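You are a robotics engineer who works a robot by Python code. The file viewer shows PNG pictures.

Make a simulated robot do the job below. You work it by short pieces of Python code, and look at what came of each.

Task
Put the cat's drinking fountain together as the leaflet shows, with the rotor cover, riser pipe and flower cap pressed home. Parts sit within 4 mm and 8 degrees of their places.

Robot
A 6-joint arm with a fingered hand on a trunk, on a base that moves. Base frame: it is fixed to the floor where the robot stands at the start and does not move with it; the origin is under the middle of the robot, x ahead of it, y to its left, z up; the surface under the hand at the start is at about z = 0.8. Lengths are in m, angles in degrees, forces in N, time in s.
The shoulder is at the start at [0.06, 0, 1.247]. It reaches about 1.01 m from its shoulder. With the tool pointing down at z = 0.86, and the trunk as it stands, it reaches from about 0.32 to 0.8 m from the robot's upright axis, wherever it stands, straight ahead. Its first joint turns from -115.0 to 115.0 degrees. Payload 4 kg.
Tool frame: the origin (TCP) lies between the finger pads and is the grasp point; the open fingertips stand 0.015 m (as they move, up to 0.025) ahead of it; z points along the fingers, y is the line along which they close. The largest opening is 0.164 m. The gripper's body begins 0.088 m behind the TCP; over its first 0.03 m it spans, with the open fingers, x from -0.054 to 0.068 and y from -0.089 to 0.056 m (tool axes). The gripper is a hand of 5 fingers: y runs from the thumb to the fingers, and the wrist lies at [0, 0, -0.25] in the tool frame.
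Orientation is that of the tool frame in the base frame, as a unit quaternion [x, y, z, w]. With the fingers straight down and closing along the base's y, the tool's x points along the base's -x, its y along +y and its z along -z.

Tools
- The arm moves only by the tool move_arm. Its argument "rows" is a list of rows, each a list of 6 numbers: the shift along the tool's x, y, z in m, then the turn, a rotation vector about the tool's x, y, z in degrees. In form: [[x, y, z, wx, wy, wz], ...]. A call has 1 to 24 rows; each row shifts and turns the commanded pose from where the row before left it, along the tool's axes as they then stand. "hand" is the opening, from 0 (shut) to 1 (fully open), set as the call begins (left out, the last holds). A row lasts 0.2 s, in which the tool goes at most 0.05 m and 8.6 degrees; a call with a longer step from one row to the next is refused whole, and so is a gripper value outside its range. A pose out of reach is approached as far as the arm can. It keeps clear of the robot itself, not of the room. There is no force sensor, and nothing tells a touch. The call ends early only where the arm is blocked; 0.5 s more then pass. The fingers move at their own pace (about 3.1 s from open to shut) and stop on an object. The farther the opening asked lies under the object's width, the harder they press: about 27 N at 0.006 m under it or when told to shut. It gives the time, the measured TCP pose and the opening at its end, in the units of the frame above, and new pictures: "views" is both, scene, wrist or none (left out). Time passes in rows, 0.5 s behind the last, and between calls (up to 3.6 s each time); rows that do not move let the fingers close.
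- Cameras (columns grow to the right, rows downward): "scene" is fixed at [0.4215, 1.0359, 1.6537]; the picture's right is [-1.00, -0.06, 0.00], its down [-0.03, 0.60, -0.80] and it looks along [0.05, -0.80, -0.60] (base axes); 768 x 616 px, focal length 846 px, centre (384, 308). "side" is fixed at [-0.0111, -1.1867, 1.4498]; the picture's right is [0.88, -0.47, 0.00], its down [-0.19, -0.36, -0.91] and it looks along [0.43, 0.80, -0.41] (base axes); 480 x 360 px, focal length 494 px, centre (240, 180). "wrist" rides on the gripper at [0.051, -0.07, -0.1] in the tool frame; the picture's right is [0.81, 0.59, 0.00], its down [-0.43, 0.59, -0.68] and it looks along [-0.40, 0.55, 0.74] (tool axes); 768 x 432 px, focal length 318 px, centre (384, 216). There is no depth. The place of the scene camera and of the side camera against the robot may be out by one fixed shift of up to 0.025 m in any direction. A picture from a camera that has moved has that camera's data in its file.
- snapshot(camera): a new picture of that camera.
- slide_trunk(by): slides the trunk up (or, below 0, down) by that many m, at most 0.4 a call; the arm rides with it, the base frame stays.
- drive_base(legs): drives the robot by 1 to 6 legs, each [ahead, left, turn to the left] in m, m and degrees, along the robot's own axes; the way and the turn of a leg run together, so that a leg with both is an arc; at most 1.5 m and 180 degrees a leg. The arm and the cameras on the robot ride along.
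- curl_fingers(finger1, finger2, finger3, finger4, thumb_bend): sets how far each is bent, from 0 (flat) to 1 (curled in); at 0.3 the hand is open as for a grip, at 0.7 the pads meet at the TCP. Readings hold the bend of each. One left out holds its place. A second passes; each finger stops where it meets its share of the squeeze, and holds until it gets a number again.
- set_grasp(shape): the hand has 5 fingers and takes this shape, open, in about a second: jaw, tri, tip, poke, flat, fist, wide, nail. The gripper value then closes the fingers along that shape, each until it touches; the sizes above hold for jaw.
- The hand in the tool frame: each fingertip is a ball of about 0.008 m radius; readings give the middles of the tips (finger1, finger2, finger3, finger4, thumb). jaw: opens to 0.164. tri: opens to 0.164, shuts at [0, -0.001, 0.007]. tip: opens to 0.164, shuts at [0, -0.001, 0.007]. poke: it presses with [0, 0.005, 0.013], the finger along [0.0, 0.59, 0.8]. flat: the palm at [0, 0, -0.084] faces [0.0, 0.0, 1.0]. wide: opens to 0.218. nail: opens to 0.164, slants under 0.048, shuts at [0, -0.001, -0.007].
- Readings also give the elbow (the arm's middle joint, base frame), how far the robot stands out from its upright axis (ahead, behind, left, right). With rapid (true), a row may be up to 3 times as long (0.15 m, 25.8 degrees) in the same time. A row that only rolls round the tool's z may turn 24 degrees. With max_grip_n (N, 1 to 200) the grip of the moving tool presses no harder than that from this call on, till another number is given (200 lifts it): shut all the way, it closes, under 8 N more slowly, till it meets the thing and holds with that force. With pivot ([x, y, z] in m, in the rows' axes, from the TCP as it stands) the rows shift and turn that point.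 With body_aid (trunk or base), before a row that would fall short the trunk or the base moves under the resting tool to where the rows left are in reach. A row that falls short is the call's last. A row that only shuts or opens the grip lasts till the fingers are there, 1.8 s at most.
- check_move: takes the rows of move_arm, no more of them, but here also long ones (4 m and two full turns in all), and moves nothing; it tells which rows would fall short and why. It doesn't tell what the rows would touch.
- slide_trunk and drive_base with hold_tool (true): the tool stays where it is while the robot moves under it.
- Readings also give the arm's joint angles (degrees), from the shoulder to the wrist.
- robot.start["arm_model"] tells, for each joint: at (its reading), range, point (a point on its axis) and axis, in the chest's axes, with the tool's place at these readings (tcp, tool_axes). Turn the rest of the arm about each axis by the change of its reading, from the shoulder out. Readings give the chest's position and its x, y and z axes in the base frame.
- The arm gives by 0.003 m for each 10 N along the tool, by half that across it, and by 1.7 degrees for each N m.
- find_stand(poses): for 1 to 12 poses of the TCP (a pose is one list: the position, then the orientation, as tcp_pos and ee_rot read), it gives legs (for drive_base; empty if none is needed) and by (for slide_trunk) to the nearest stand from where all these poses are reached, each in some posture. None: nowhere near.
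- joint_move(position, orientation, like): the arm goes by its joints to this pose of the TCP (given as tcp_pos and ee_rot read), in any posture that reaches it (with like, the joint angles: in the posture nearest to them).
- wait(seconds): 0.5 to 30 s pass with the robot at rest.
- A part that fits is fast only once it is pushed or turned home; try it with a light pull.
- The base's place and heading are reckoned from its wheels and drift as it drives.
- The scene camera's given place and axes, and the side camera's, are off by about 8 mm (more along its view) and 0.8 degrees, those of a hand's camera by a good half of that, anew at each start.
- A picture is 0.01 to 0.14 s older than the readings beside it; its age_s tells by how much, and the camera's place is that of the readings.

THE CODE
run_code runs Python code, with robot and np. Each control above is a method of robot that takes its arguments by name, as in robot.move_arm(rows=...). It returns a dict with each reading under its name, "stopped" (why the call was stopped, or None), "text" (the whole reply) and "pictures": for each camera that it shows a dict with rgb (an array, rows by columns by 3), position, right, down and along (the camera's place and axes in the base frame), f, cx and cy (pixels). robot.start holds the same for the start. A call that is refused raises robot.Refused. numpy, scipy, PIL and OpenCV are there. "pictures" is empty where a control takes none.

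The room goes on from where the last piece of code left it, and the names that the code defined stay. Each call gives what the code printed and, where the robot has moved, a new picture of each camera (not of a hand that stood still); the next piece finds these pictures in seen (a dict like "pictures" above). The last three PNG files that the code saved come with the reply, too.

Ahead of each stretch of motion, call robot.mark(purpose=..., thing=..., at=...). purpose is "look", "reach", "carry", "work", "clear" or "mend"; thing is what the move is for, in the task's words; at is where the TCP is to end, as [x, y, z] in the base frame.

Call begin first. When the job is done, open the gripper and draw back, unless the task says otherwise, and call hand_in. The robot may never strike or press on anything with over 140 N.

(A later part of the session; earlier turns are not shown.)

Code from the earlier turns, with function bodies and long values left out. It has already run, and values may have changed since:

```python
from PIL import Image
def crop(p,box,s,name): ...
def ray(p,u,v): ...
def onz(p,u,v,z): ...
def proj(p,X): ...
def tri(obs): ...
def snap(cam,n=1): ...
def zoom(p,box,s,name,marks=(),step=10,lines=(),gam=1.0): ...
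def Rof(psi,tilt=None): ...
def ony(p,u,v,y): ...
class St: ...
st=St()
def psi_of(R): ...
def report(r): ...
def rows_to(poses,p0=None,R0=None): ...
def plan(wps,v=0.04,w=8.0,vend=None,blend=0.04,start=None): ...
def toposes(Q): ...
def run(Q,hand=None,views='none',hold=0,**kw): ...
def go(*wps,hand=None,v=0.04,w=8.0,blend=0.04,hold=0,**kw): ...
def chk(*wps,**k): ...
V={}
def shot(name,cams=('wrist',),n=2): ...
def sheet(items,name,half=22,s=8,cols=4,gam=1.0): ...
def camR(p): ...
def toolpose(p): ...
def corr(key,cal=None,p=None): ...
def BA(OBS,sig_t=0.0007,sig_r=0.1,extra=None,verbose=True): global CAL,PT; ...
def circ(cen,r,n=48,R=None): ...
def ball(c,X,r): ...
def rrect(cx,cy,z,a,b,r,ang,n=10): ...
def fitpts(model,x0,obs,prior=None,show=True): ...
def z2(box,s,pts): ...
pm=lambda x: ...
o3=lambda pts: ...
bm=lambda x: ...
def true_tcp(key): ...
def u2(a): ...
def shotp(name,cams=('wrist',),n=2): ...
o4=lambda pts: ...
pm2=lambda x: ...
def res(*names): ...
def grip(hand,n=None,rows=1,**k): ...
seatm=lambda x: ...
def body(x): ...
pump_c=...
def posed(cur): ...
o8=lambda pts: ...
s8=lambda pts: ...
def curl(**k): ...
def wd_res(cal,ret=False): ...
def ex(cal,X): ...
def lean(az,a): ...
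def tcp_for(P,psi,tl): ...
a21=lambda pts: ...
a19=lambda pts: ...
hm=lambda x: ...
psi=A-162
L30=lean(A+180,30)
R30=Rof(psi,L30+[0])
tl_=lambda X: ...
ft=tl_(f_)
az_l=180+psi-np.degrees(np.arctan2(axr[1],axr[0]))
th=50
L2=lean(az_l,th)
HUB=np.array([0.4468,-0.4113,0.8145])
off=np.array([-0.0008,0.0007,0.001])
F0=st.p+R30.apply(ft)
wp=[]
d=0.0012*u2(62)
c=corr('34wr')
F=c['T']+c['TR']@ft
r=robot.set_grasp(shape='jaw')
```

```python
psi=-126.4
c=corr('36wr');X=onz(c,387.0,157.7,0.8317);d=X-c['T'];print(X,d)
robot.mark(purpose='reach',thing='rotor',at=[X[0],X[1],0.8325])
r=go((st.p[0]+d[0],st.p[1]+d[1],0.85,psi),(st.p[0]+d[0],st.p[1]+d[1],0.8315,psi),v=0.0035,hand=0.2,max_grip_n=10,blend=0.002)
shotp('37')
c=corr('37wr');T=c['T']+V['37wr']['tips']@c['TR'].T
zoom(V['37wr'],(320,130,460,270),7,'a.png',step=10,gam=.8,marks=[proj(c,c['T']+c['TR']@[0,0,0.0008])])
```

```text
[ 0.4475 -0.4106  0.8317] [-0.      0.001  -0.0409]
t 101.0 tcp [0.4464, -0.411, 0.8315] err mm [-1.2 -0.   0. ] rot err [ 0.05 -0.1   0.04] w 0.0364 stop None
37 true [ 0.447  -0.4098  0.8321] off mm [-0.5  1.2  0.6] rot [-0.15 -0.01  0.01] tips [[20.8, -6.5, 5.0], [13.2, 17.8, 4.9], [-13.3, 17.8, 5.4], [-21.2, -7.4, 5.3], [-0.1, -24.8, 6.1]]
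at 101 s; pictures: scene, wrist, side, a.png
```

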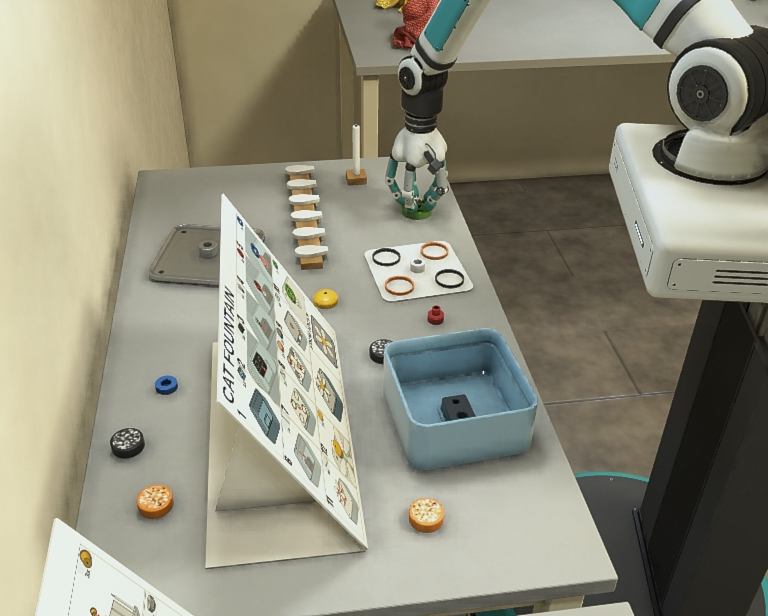

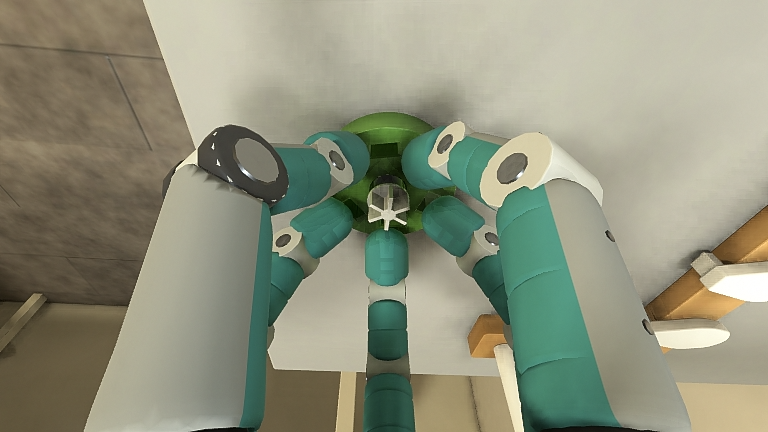

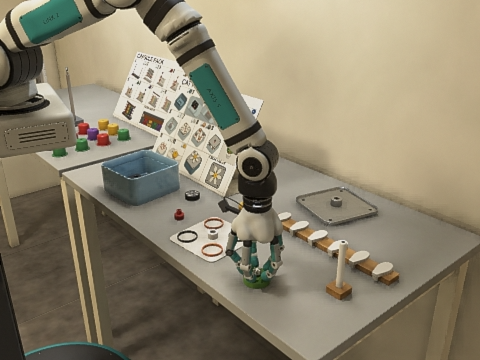

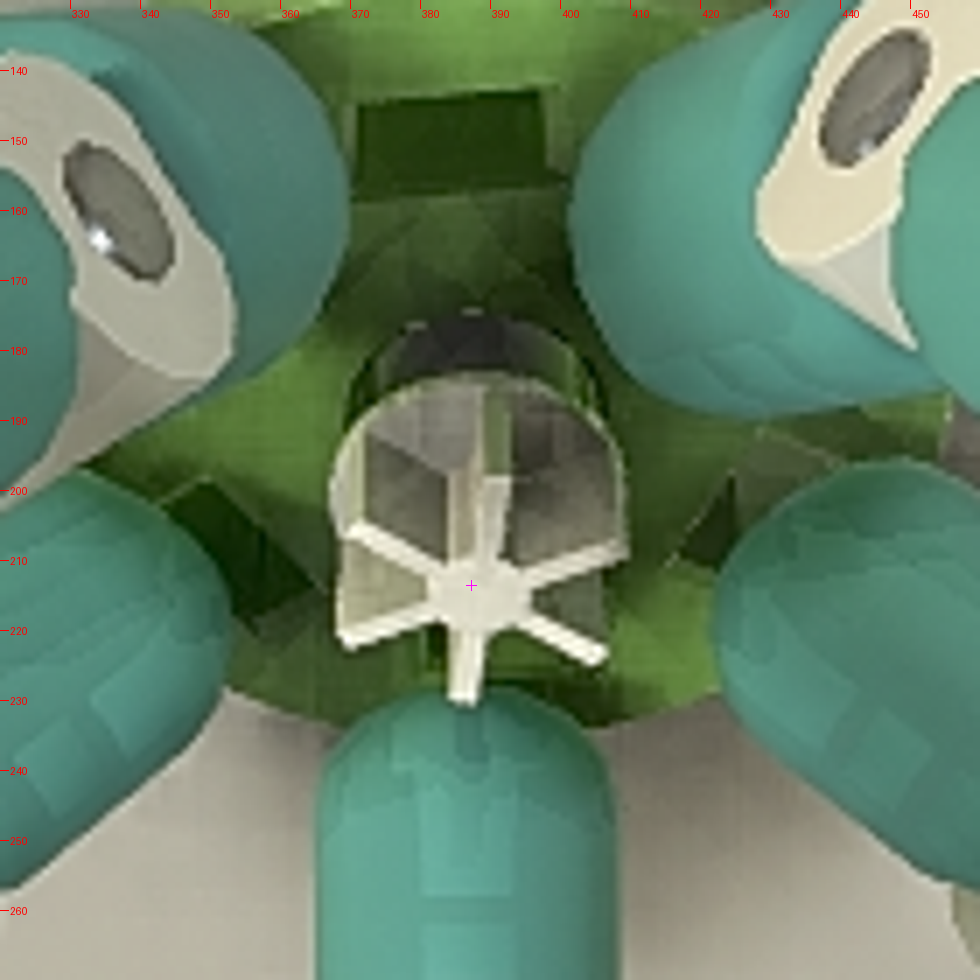

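```python
r=grip(0.0,10,rows=2)
shotp('38')
robot.mark(purpose='carry',thing='rotor',at=[PT['pbig4'][0],PT['pbig4'][1],0.85])
r=go((st.p[0],st.p[1],0.862,psi),v=0.01)
shotp('39',('wrist','side'))
o=Image.new('RGB',(1400,700))
o.paste(zoom(V['38wr'],(340,140,440,240),7,None,step=10,gam=.7),(0,0));o.paste(zoom(V['39wr'],(340,140,440,240),7,None,step=10,gam=.7),(700,0));o.save('a.png')
zoom(V['39si'],(230,235,290,295),12,'b.png',step=5)
```

```text
t 102.8 tcp [0.4464, -0.411, 0.8318] err mm [-1.2 -0.   0.3] rot err [ 0.05 -0.1   0.04] w 0.0123 stop None
tips [[11.9, -4.2, 6.3], [9.8, 9.6, 5.9], [-9.4, 12.1, 6.7], [-12.3, -4.5, 7.4], [0.1, -11.9, 5.4]] [0.68, 0.67, 0.66, 0.68, 0.67]
38 true [ 0.447  -0.4098  0.8323] off mm [-0.6  1.2  0.8] rot [-0.14 -0.03  0.01] tips [[11.9, -4.2, 6.3], [9.8, 9.6, 5.9], [-9.4, 12.1, 6.7], [-12.3, -4.5, 7.4], [0.1, -11.9, 5.4]]
t 104.3 tcp [0.4459, -0.4098, 0.8613] err mm [-1.7  1.2 -0.7] rot err [ 0.05 -0.1   0.04] w 0.0122 stop None
39 true [ 0.4471 -0.4096  0.8615] off mm [-0.5  1.4 -0.5] rot [-0.06 -0.08  0.06] tips [[10.1, -3.7, 6.3], [8.8, 10.8, 6.1], [-9.9, 12.1, 6.9], [-12.3, -4.5, 7.4], [0.1, -11.9, 5.4]]
at 104 s; pictures: scene, wrist, side, a.png, b.png
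```

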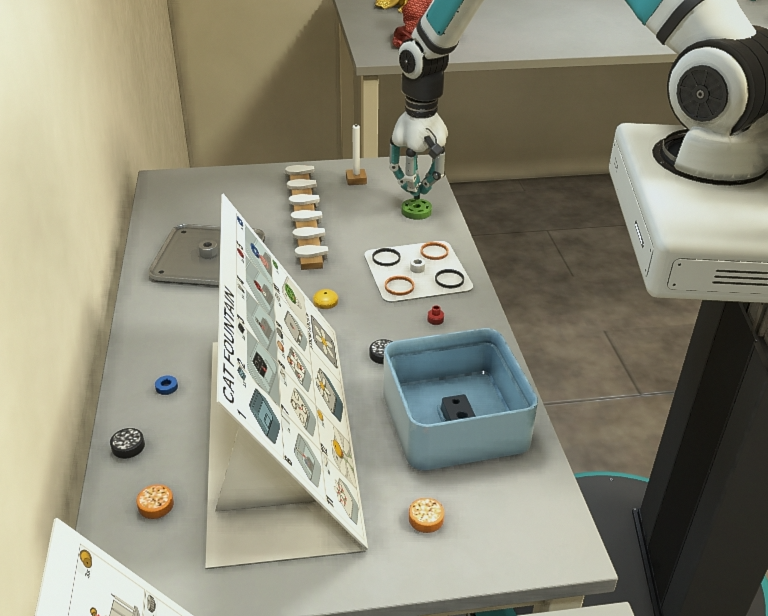

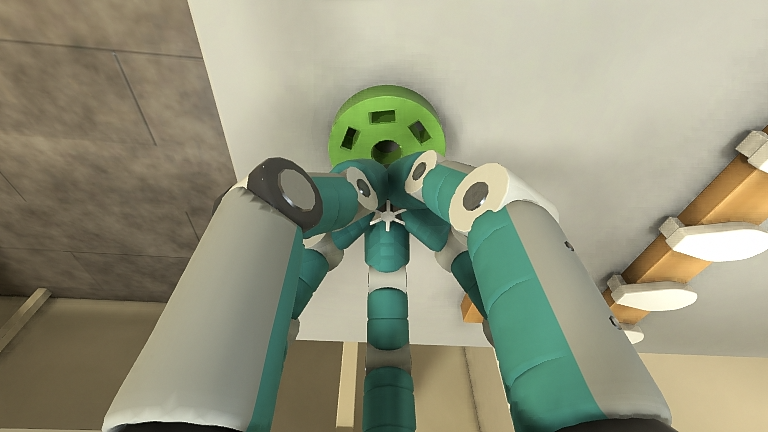

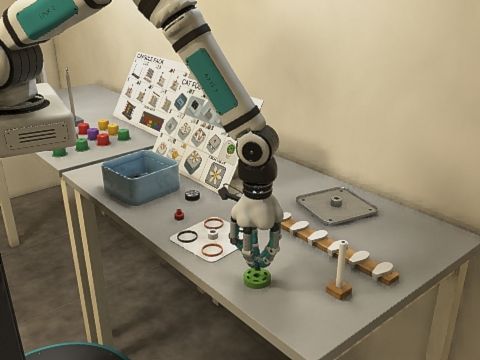

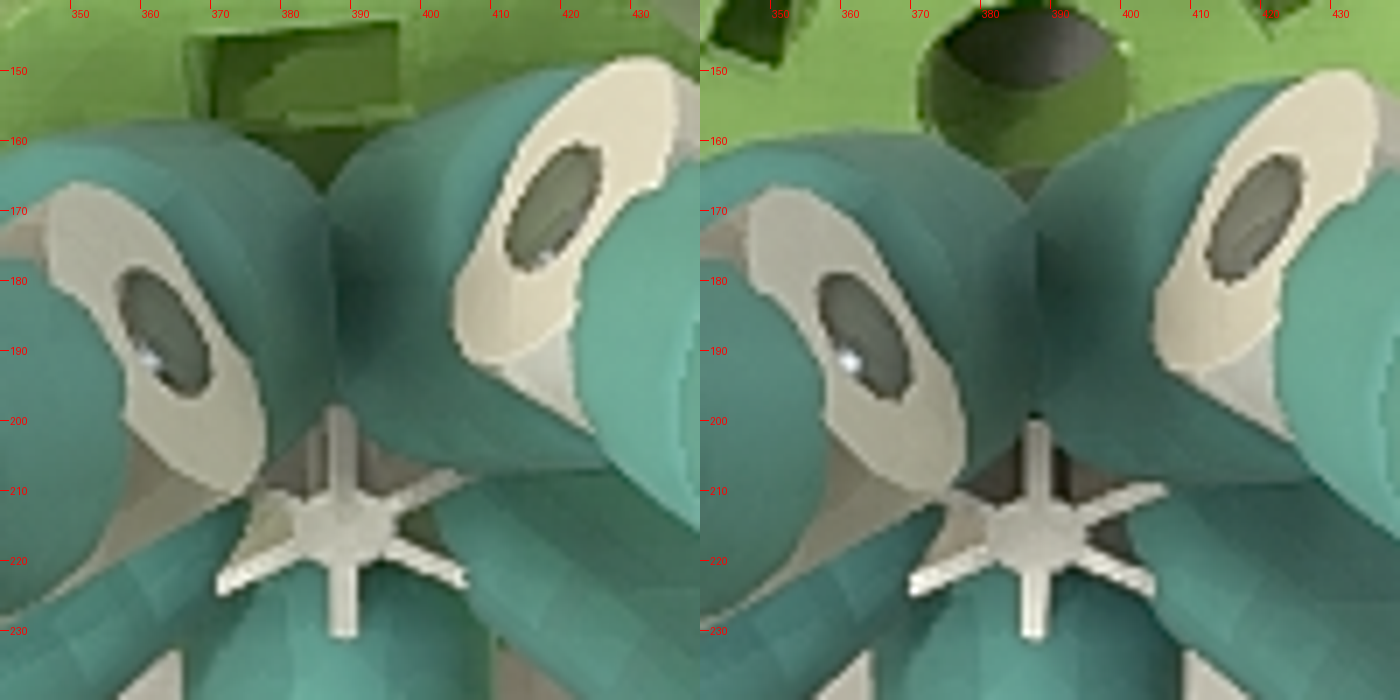

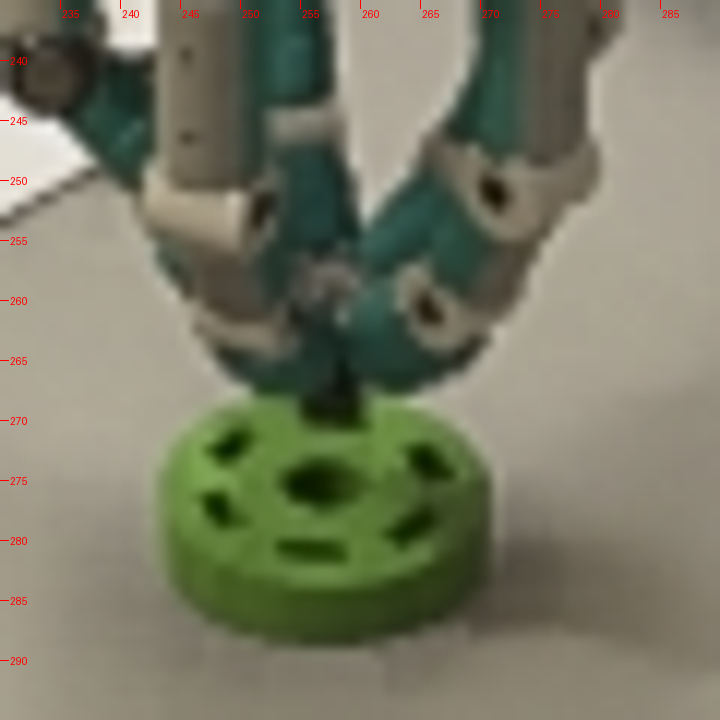

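```python
H=PT['pbig4'].copy();fo=np.array([0.0012,-0.00045])
t=H[:2]-fo+np.array([0.0006,-0.0005])
wps=[(st.p[0],st.p[1],0.90,psi),(0.40,0.0,0.945,psi),(t[0],t[1],0.945,psi),(t[0],t[1],0.883,psi)]
chk(*wps)
r=go(*wps,v=0.035,blend=0.035)
shotp('40',('wrist','scene'))
c=corr('40wr')
xs=[*(H[:2]+0.0111*u2(-72.3)),H[2],-72.3,0,0]
zoom(V['40wr'],(330,110,450,240),8,'a.png',lines=[proj(c,l) for l in posed(pump_c)(xs)[2:]],step=10,gam=.6)
zoom(V['40sc'],(420,350,510,430),12,'b.png',step=5,gam=.7)
```

```text
19 every row is in reach
fingertips at the last pose, as now bent (base frame): [[0.367, 0.198, 0.877], [0.378, 0.188, 0.877], [0.368, 0.172, 0.876], [0.353, 0.18, 0.876], [0.354, 0.194, 0.878]]
t 109.9 tcp [0.3636, 0.1873, 0.8832] err mm [-2.2  0.7  0.2] rot err [-0.15 -0.21  0.04] w 0.0109 stop None
40 true [0.3637 0.1885 0.884 ] off mm [-2.   1.9  1. ] rot [-0.31 -0.03  0.04] tips [[12.1, -2.7, 6.9], [9.6, 10.8, 7.3], [-6.5, 6.2, 3.9], [-11.1, -4.1, 7.2], [0.1, -11.9, 5.4]]
at 110 s; pictures: scene, wrist, side, a.png, b.png
```

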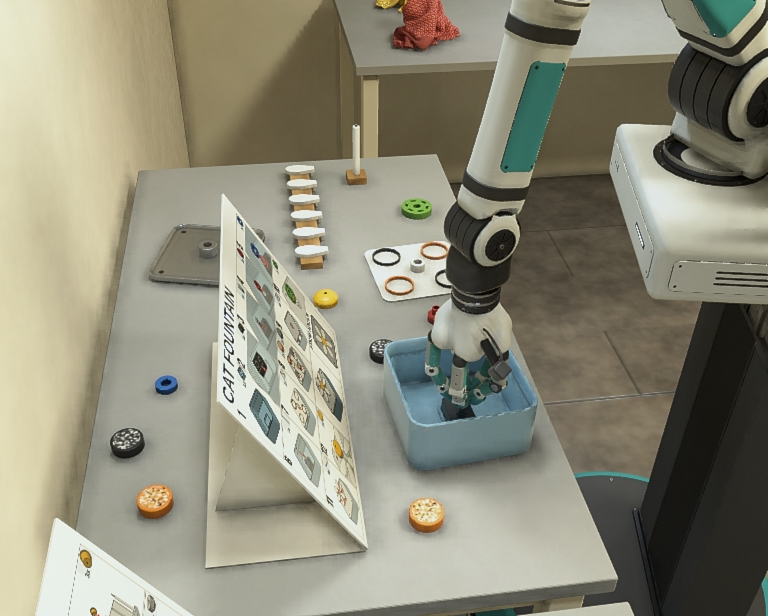

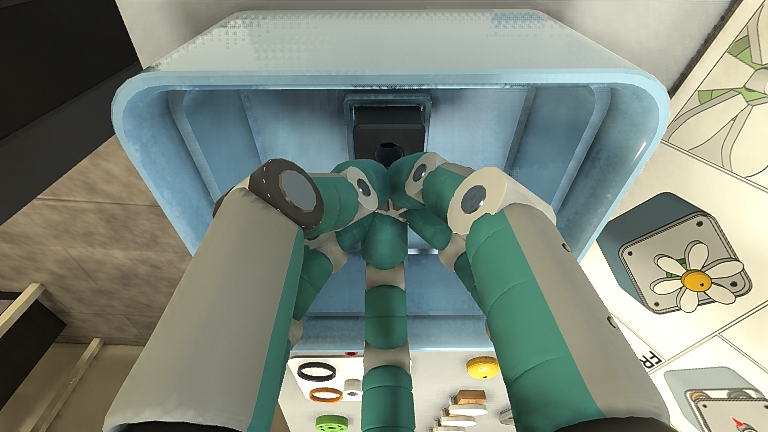

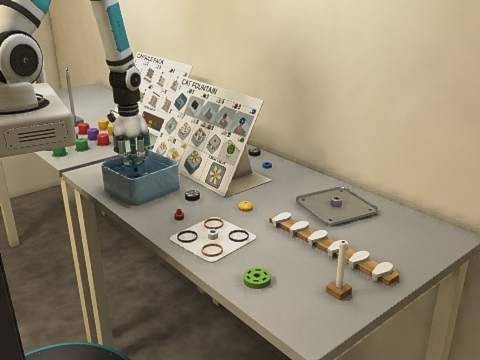

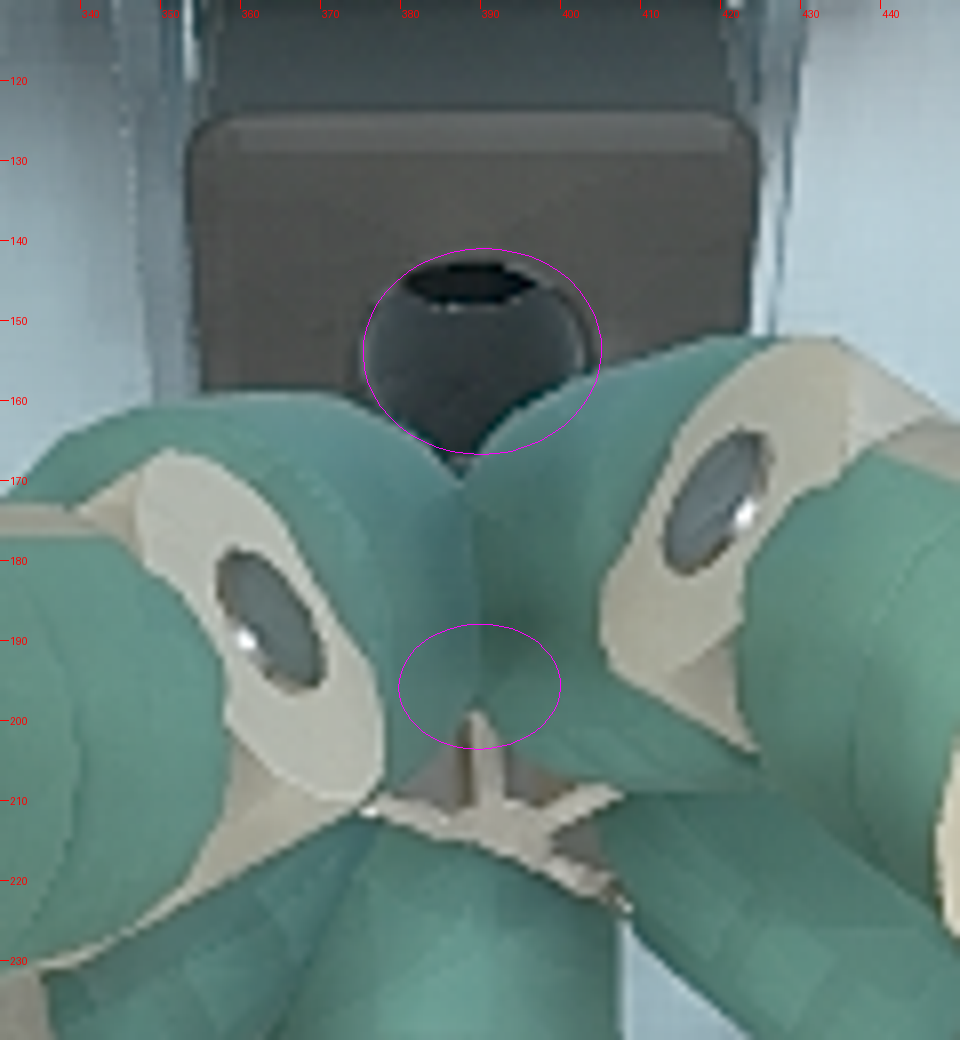

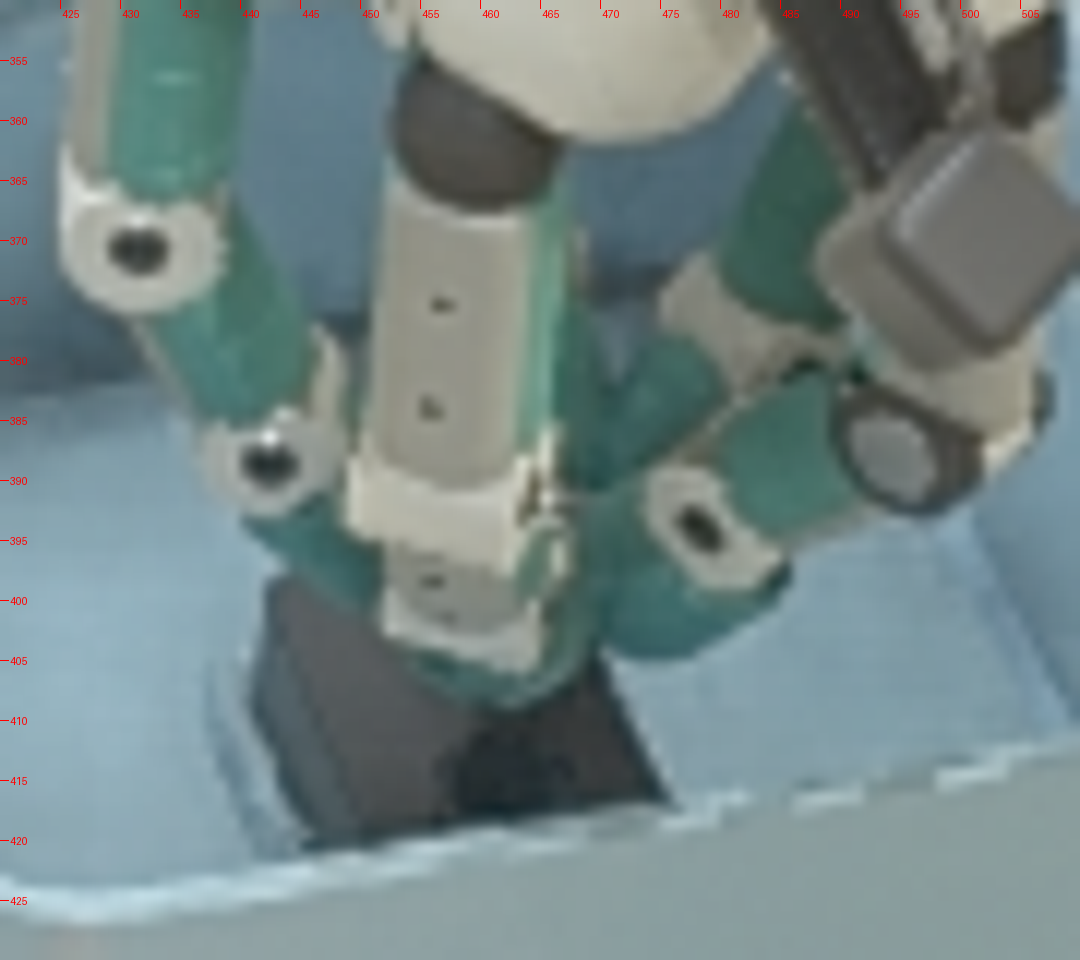

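```python
shot('40b',('wrist','side','scene'),4)
c=corr('40wr');si=corr('si')
F=c['T']+c['TR']@[0,0,0.0298]
zoom(V['40bsi'],(118,148,153,183),28,'a.png',step=5,gam=.6,marks=[proj(si,F),proj(si,c['T']),proj(si,H)])
zoom(V['40bwr'],(365,150,420,235),14,'b.png',step=5,gam=.55)
zoom(V['40bsc'],(445,395,480,425),28,'c.png',step=5,gam=.5,marks=[proj(corr('sc'),F),proj(corr('sc'),H)])
```

```text
at 110 s; pictures: a.png, b.png, c.png
```

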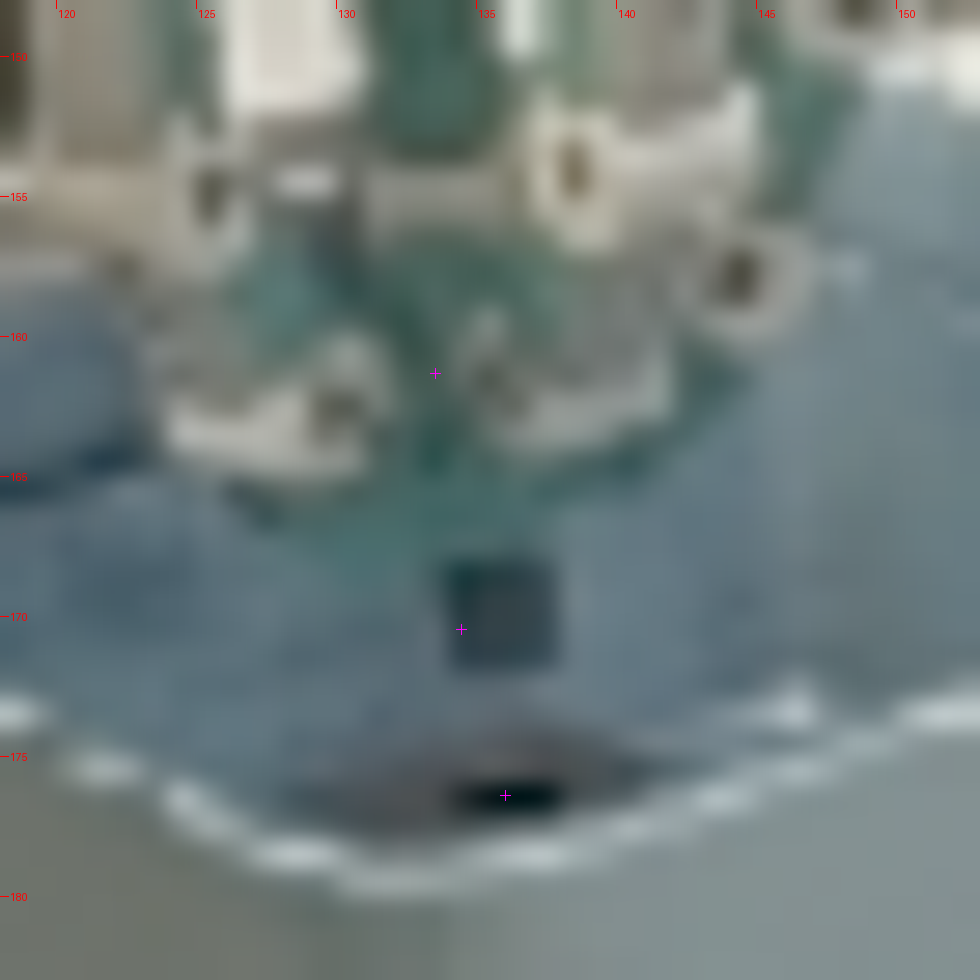

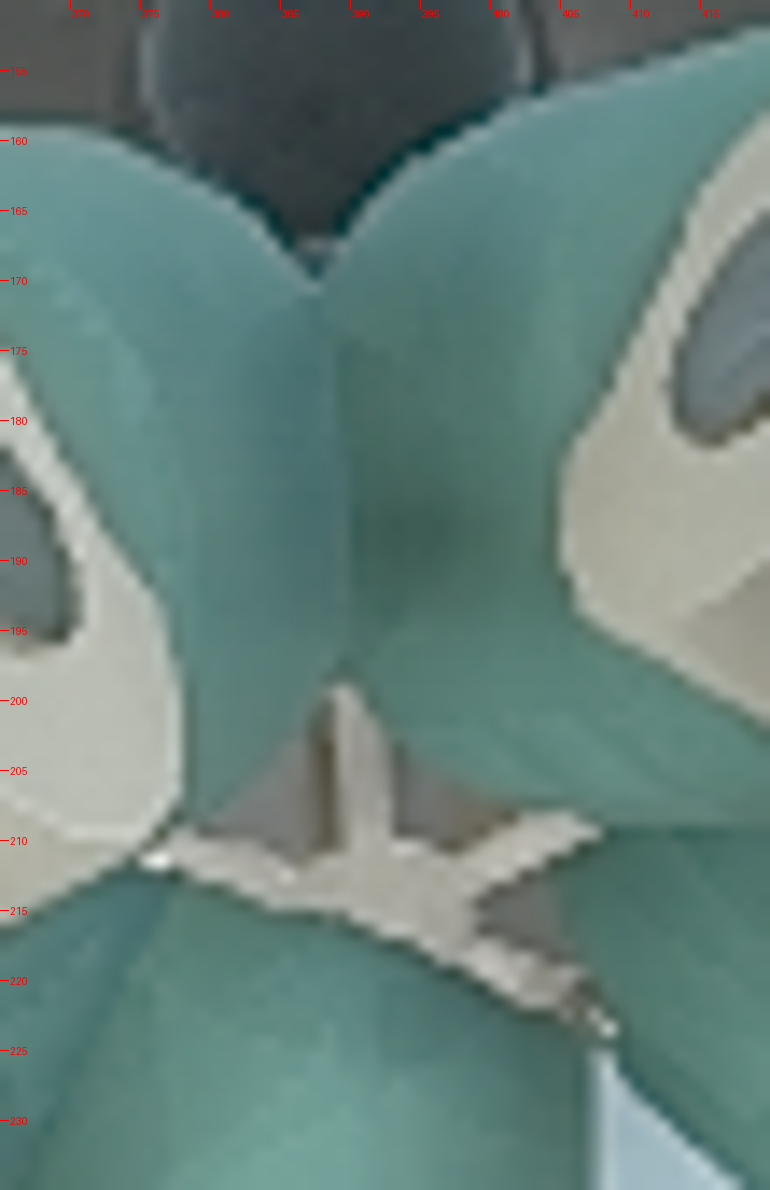

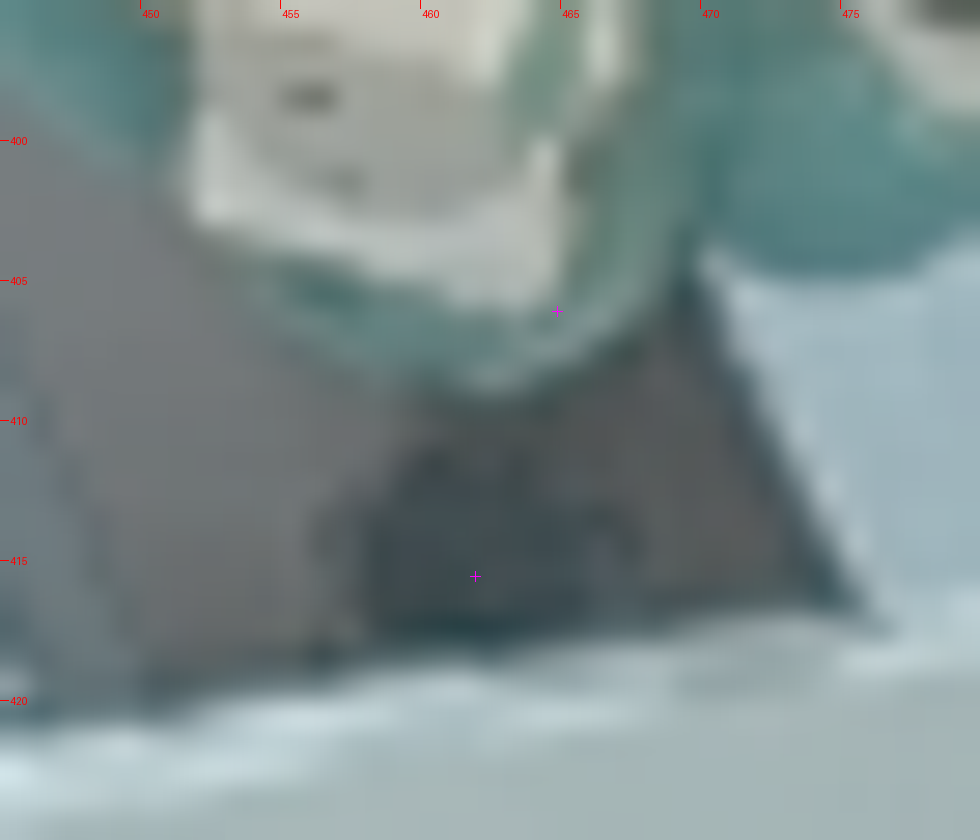

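```python
c=corr('40wr');Hh=onz(c,389.2,154.2,H[2]);fo=0.0022*u2(17.6)+0.0035*u2(-72.4)
d=Hh[:2]-(c['T'][:2]+fo);dz=H[2]+0.0025-(c['T'][2]-0.0298);print(Hh,d,dz)
r=go((st.p[0]+d[0],st.p[1]+d[1],st.p[2]+dz,psi),v=0.008)
shotp('41',('wrist','side'),3)
c=corr('41wr');F=c['T']+[fo[0],fo[1],-0.0298]
zoom(V['41si'],(118,153,153,188),24,'a.png',step=5,gam=.6,marks=[proj(si,F),proj(si,H)])
zoom(V['41wr'],(345,125,435,235),9,'b.png',step=5,gam=.55,lines=[proj(c,l) for l in posed(pump_c)(xs)])
```

```text
[0.3658 0.1866 0.8347] [-0.0011  0.0008] -0.016974192972248114
t 111.2 tcp [0.3628, 0.1892, 0.865] err mm [-1.9  1.8 -1. ] rot err [-0.15 -0.21  0.04] w 0.0108 stop None
41 true [0.3645 0.19   0.8657] off mm [-0.2  2.6 -0.4] rot [-0.23 -0.08  0.04] tips [[10.6, -3.1, 5.5], [9.6, 10.8, 7.3], [-7.5, 6.3, 3.9], [-11.0, -4.5, 7.4], [0.1, -11.9, 5.4]]
at 111 s; pictures: scene, wrist, side, a.png, b.png
```

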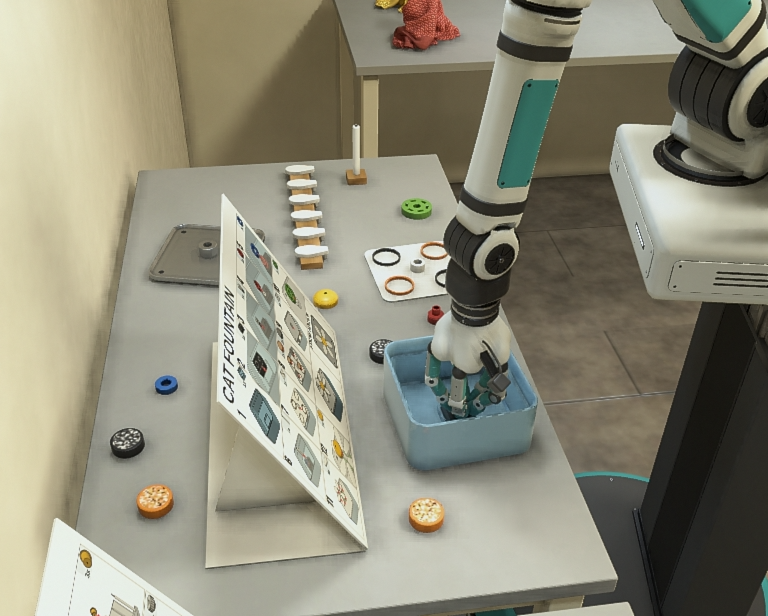

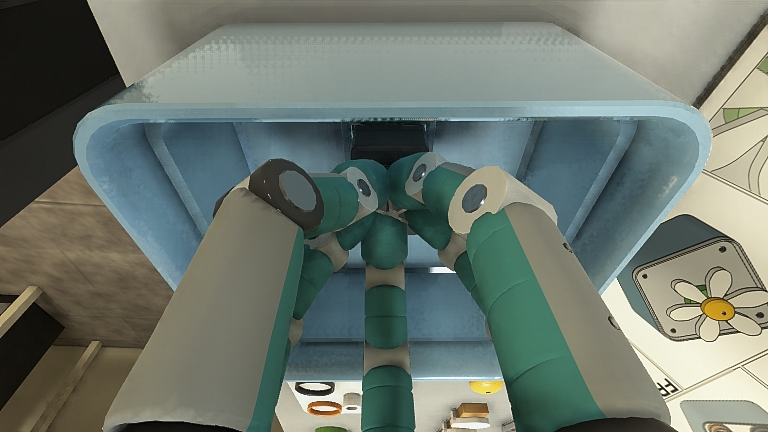

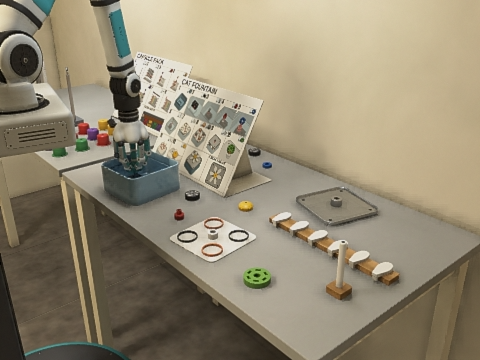

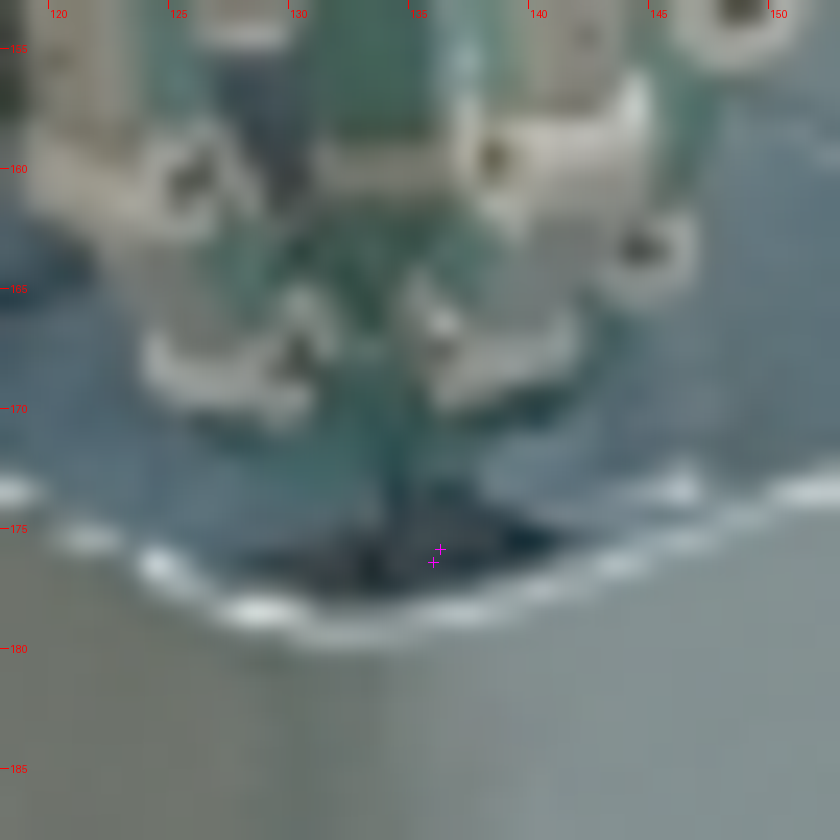

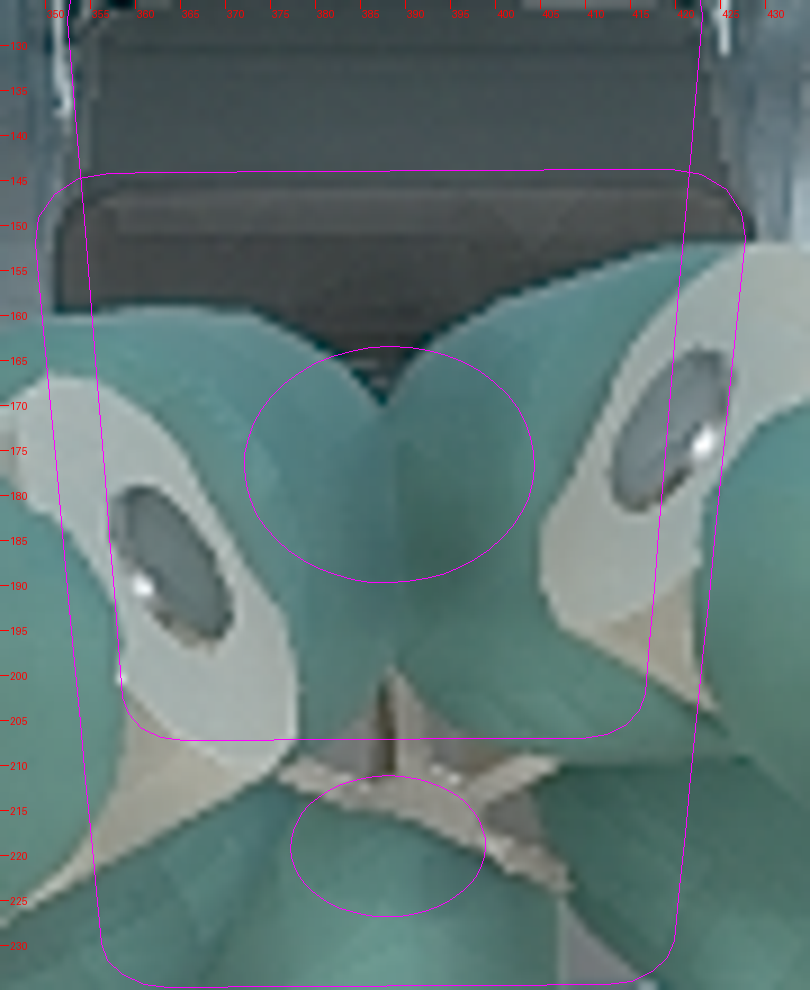

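```python
c=corr('41wr');Hh=onz(c,390.0,178.3,H[2]);d=Hh[:2]-(c['T'][:2]+fo);print(Hh,d)
r=go((st.p[0]+d[0]*.7,st.p[1]+d[1]*.7,st.p[2]-0.0065,psi),v=0.002)
shotp('42',('wrist','side'),3)
o=Image.new('RGB',(1500,900))
o.paste(zoom(V['41wr'],(350,135,430,235),9,None,step=5,gam=.55),(0,0));o.paste(zoom(V['42wr'],(350,135,430,235),9,None,step=5,gam=.55),(740,0));o.save('a.png')
```

```text
[0.3674 0.1863 0.8347] [-0.0003 -0.0011]
t 112.7 tcp [0.3623, 0.188, 0.8595] err mm [-2.2  1.4 -0. ] rot err [-0.15 -0.21  0.04] w 0.0108 stop None
42 true [0.3626 0.1892 0.8602] off mm [-1.9  2.5  0.7] rot [-0.21  0.01  0.08] tips [[11.1, -3.7, 6.4], [10.3, 10.8, 6.0], [-7.4, 5.9, 4.7], [-10.6, -4.3, 7.4], [0.1, -11.9, 5.4]]
at 113 s; pictures: scene, wrist, side, a.png
```

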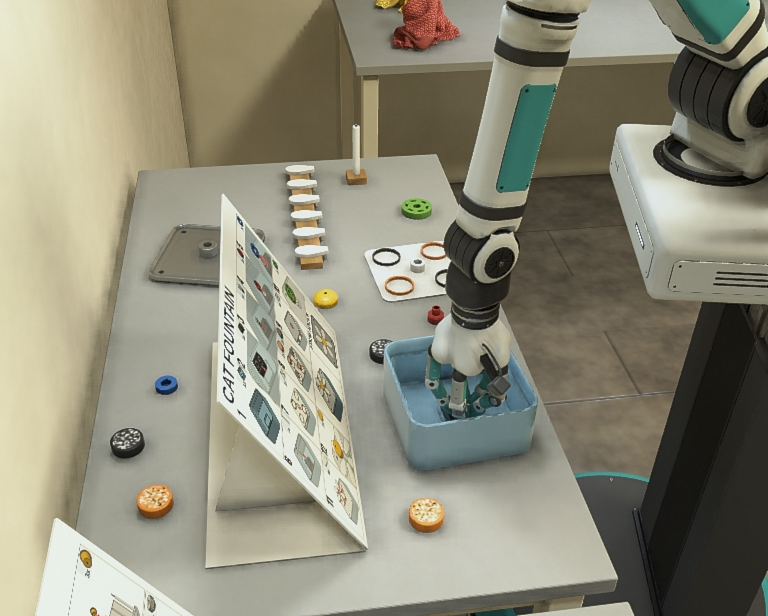

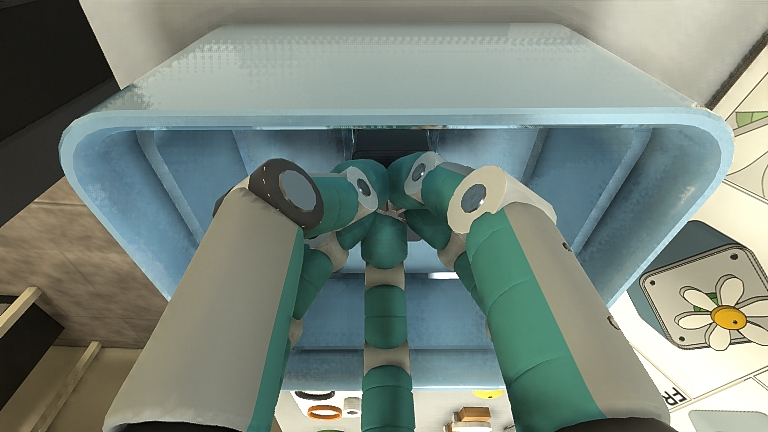

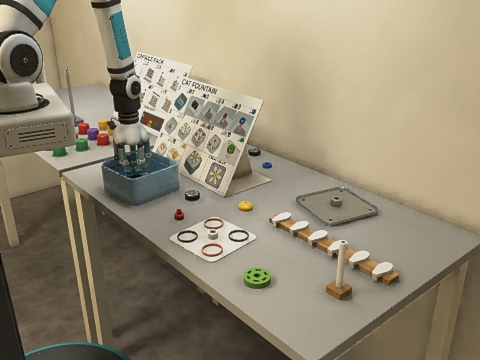

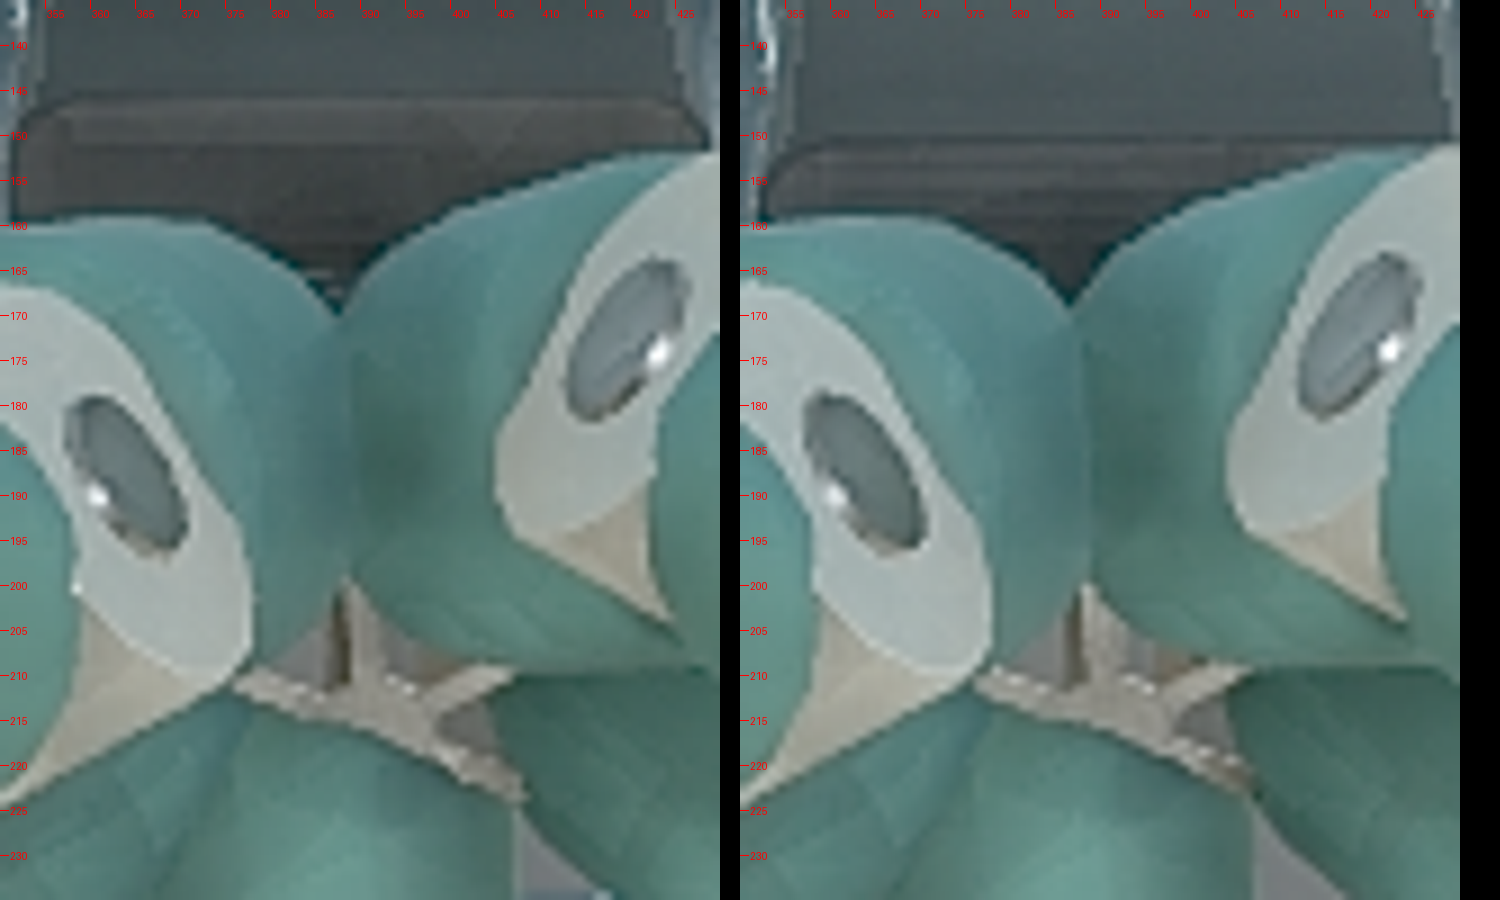

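```python
d=0.0012*u2(-72.4)
r=go((st.p[0]+d[0],st.p[1]+d[1],st.p[2]-0.0085,psi),v=0.0025)
shotp('43')
robot.mark(purpose='clear',thing='rotor',at=[st.p[0],st.p[1],0.91])
r=grip(0.2)
r=go((st.p[0],st.p[1],0.885,psi),v=0.012)
shotp('44',('wrist','scene'))
c=corr('44wr')
o=Image.new('RGB',(1500,900))
o.paste(zoom(V['43wr'],(350,135,430,235),9,None,step=5,gam=.55),(0,0));o.paste(zoom(V['44wr'],(350,115,430,215),9,None,step=5,gam=.7,lines=[proj(c,l) for l in posed(pump_c)(xs)[:1]]),(740,0));o.save('a.png')
zoom(V['44sc'],(430,380,500,430),14,'b.png',step=5,gam=.7)
```

```text
t 114.2 tcp [0.362, 0.1872, 0.8505] err mm [-2.8  1.7 -0.5] rot err [-0.1  -0.05  0.04] w 0.0112 stop None
43 true [0.3622 0.1877 0.8508] off mm [-2.6  2.2 -0.2] rot [-0.13 -0.08  0.07] tips [[10.9, -4.0, 6.1], [10.3, 10.8, 6.0], [-6.9, 6.9, 3.8], [-10.6, -4.3, 7.4], [0.1, -11.9, 5.4]]
t 115.8 tcp [0.3619, 0.187, 0.8505] err mm [-2.9  1.5 -0.5] rot err [-0.15 -0.21  0.04] w 0.0317 stop None
tips [[22.9, -6.7, 5.3], [15.0, 20.3, 7.1], [-15.6, 20.0, 7.3], [-23.4, -8.0, 6.4], [0.2, -23.8, 6.2]] [0.62, 0.62, 0.62, 0.62, 0.62]
t 117.0 tcp [0.3628, 0.1863, 0.8848] err mm [-2.   0.8 -0.2] rot err [-0.15 -0.21  0.04] w 0.032 stop None
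44 true [0.363  0.1877 0.8848] off mm [-1.8  2.2 -0.2] rot [-0.13 -0.05  0.02] tips [[22.9, -6.7, 5.3], [15.0, 20.3, 7.1], [-14.0, 19.2, 6.8], [-23.4, -8.0, 6.4], [0.2, -23.8, 6.2]]
at 117 s; pictures: scene, wrist, side, a.png, b.png
```

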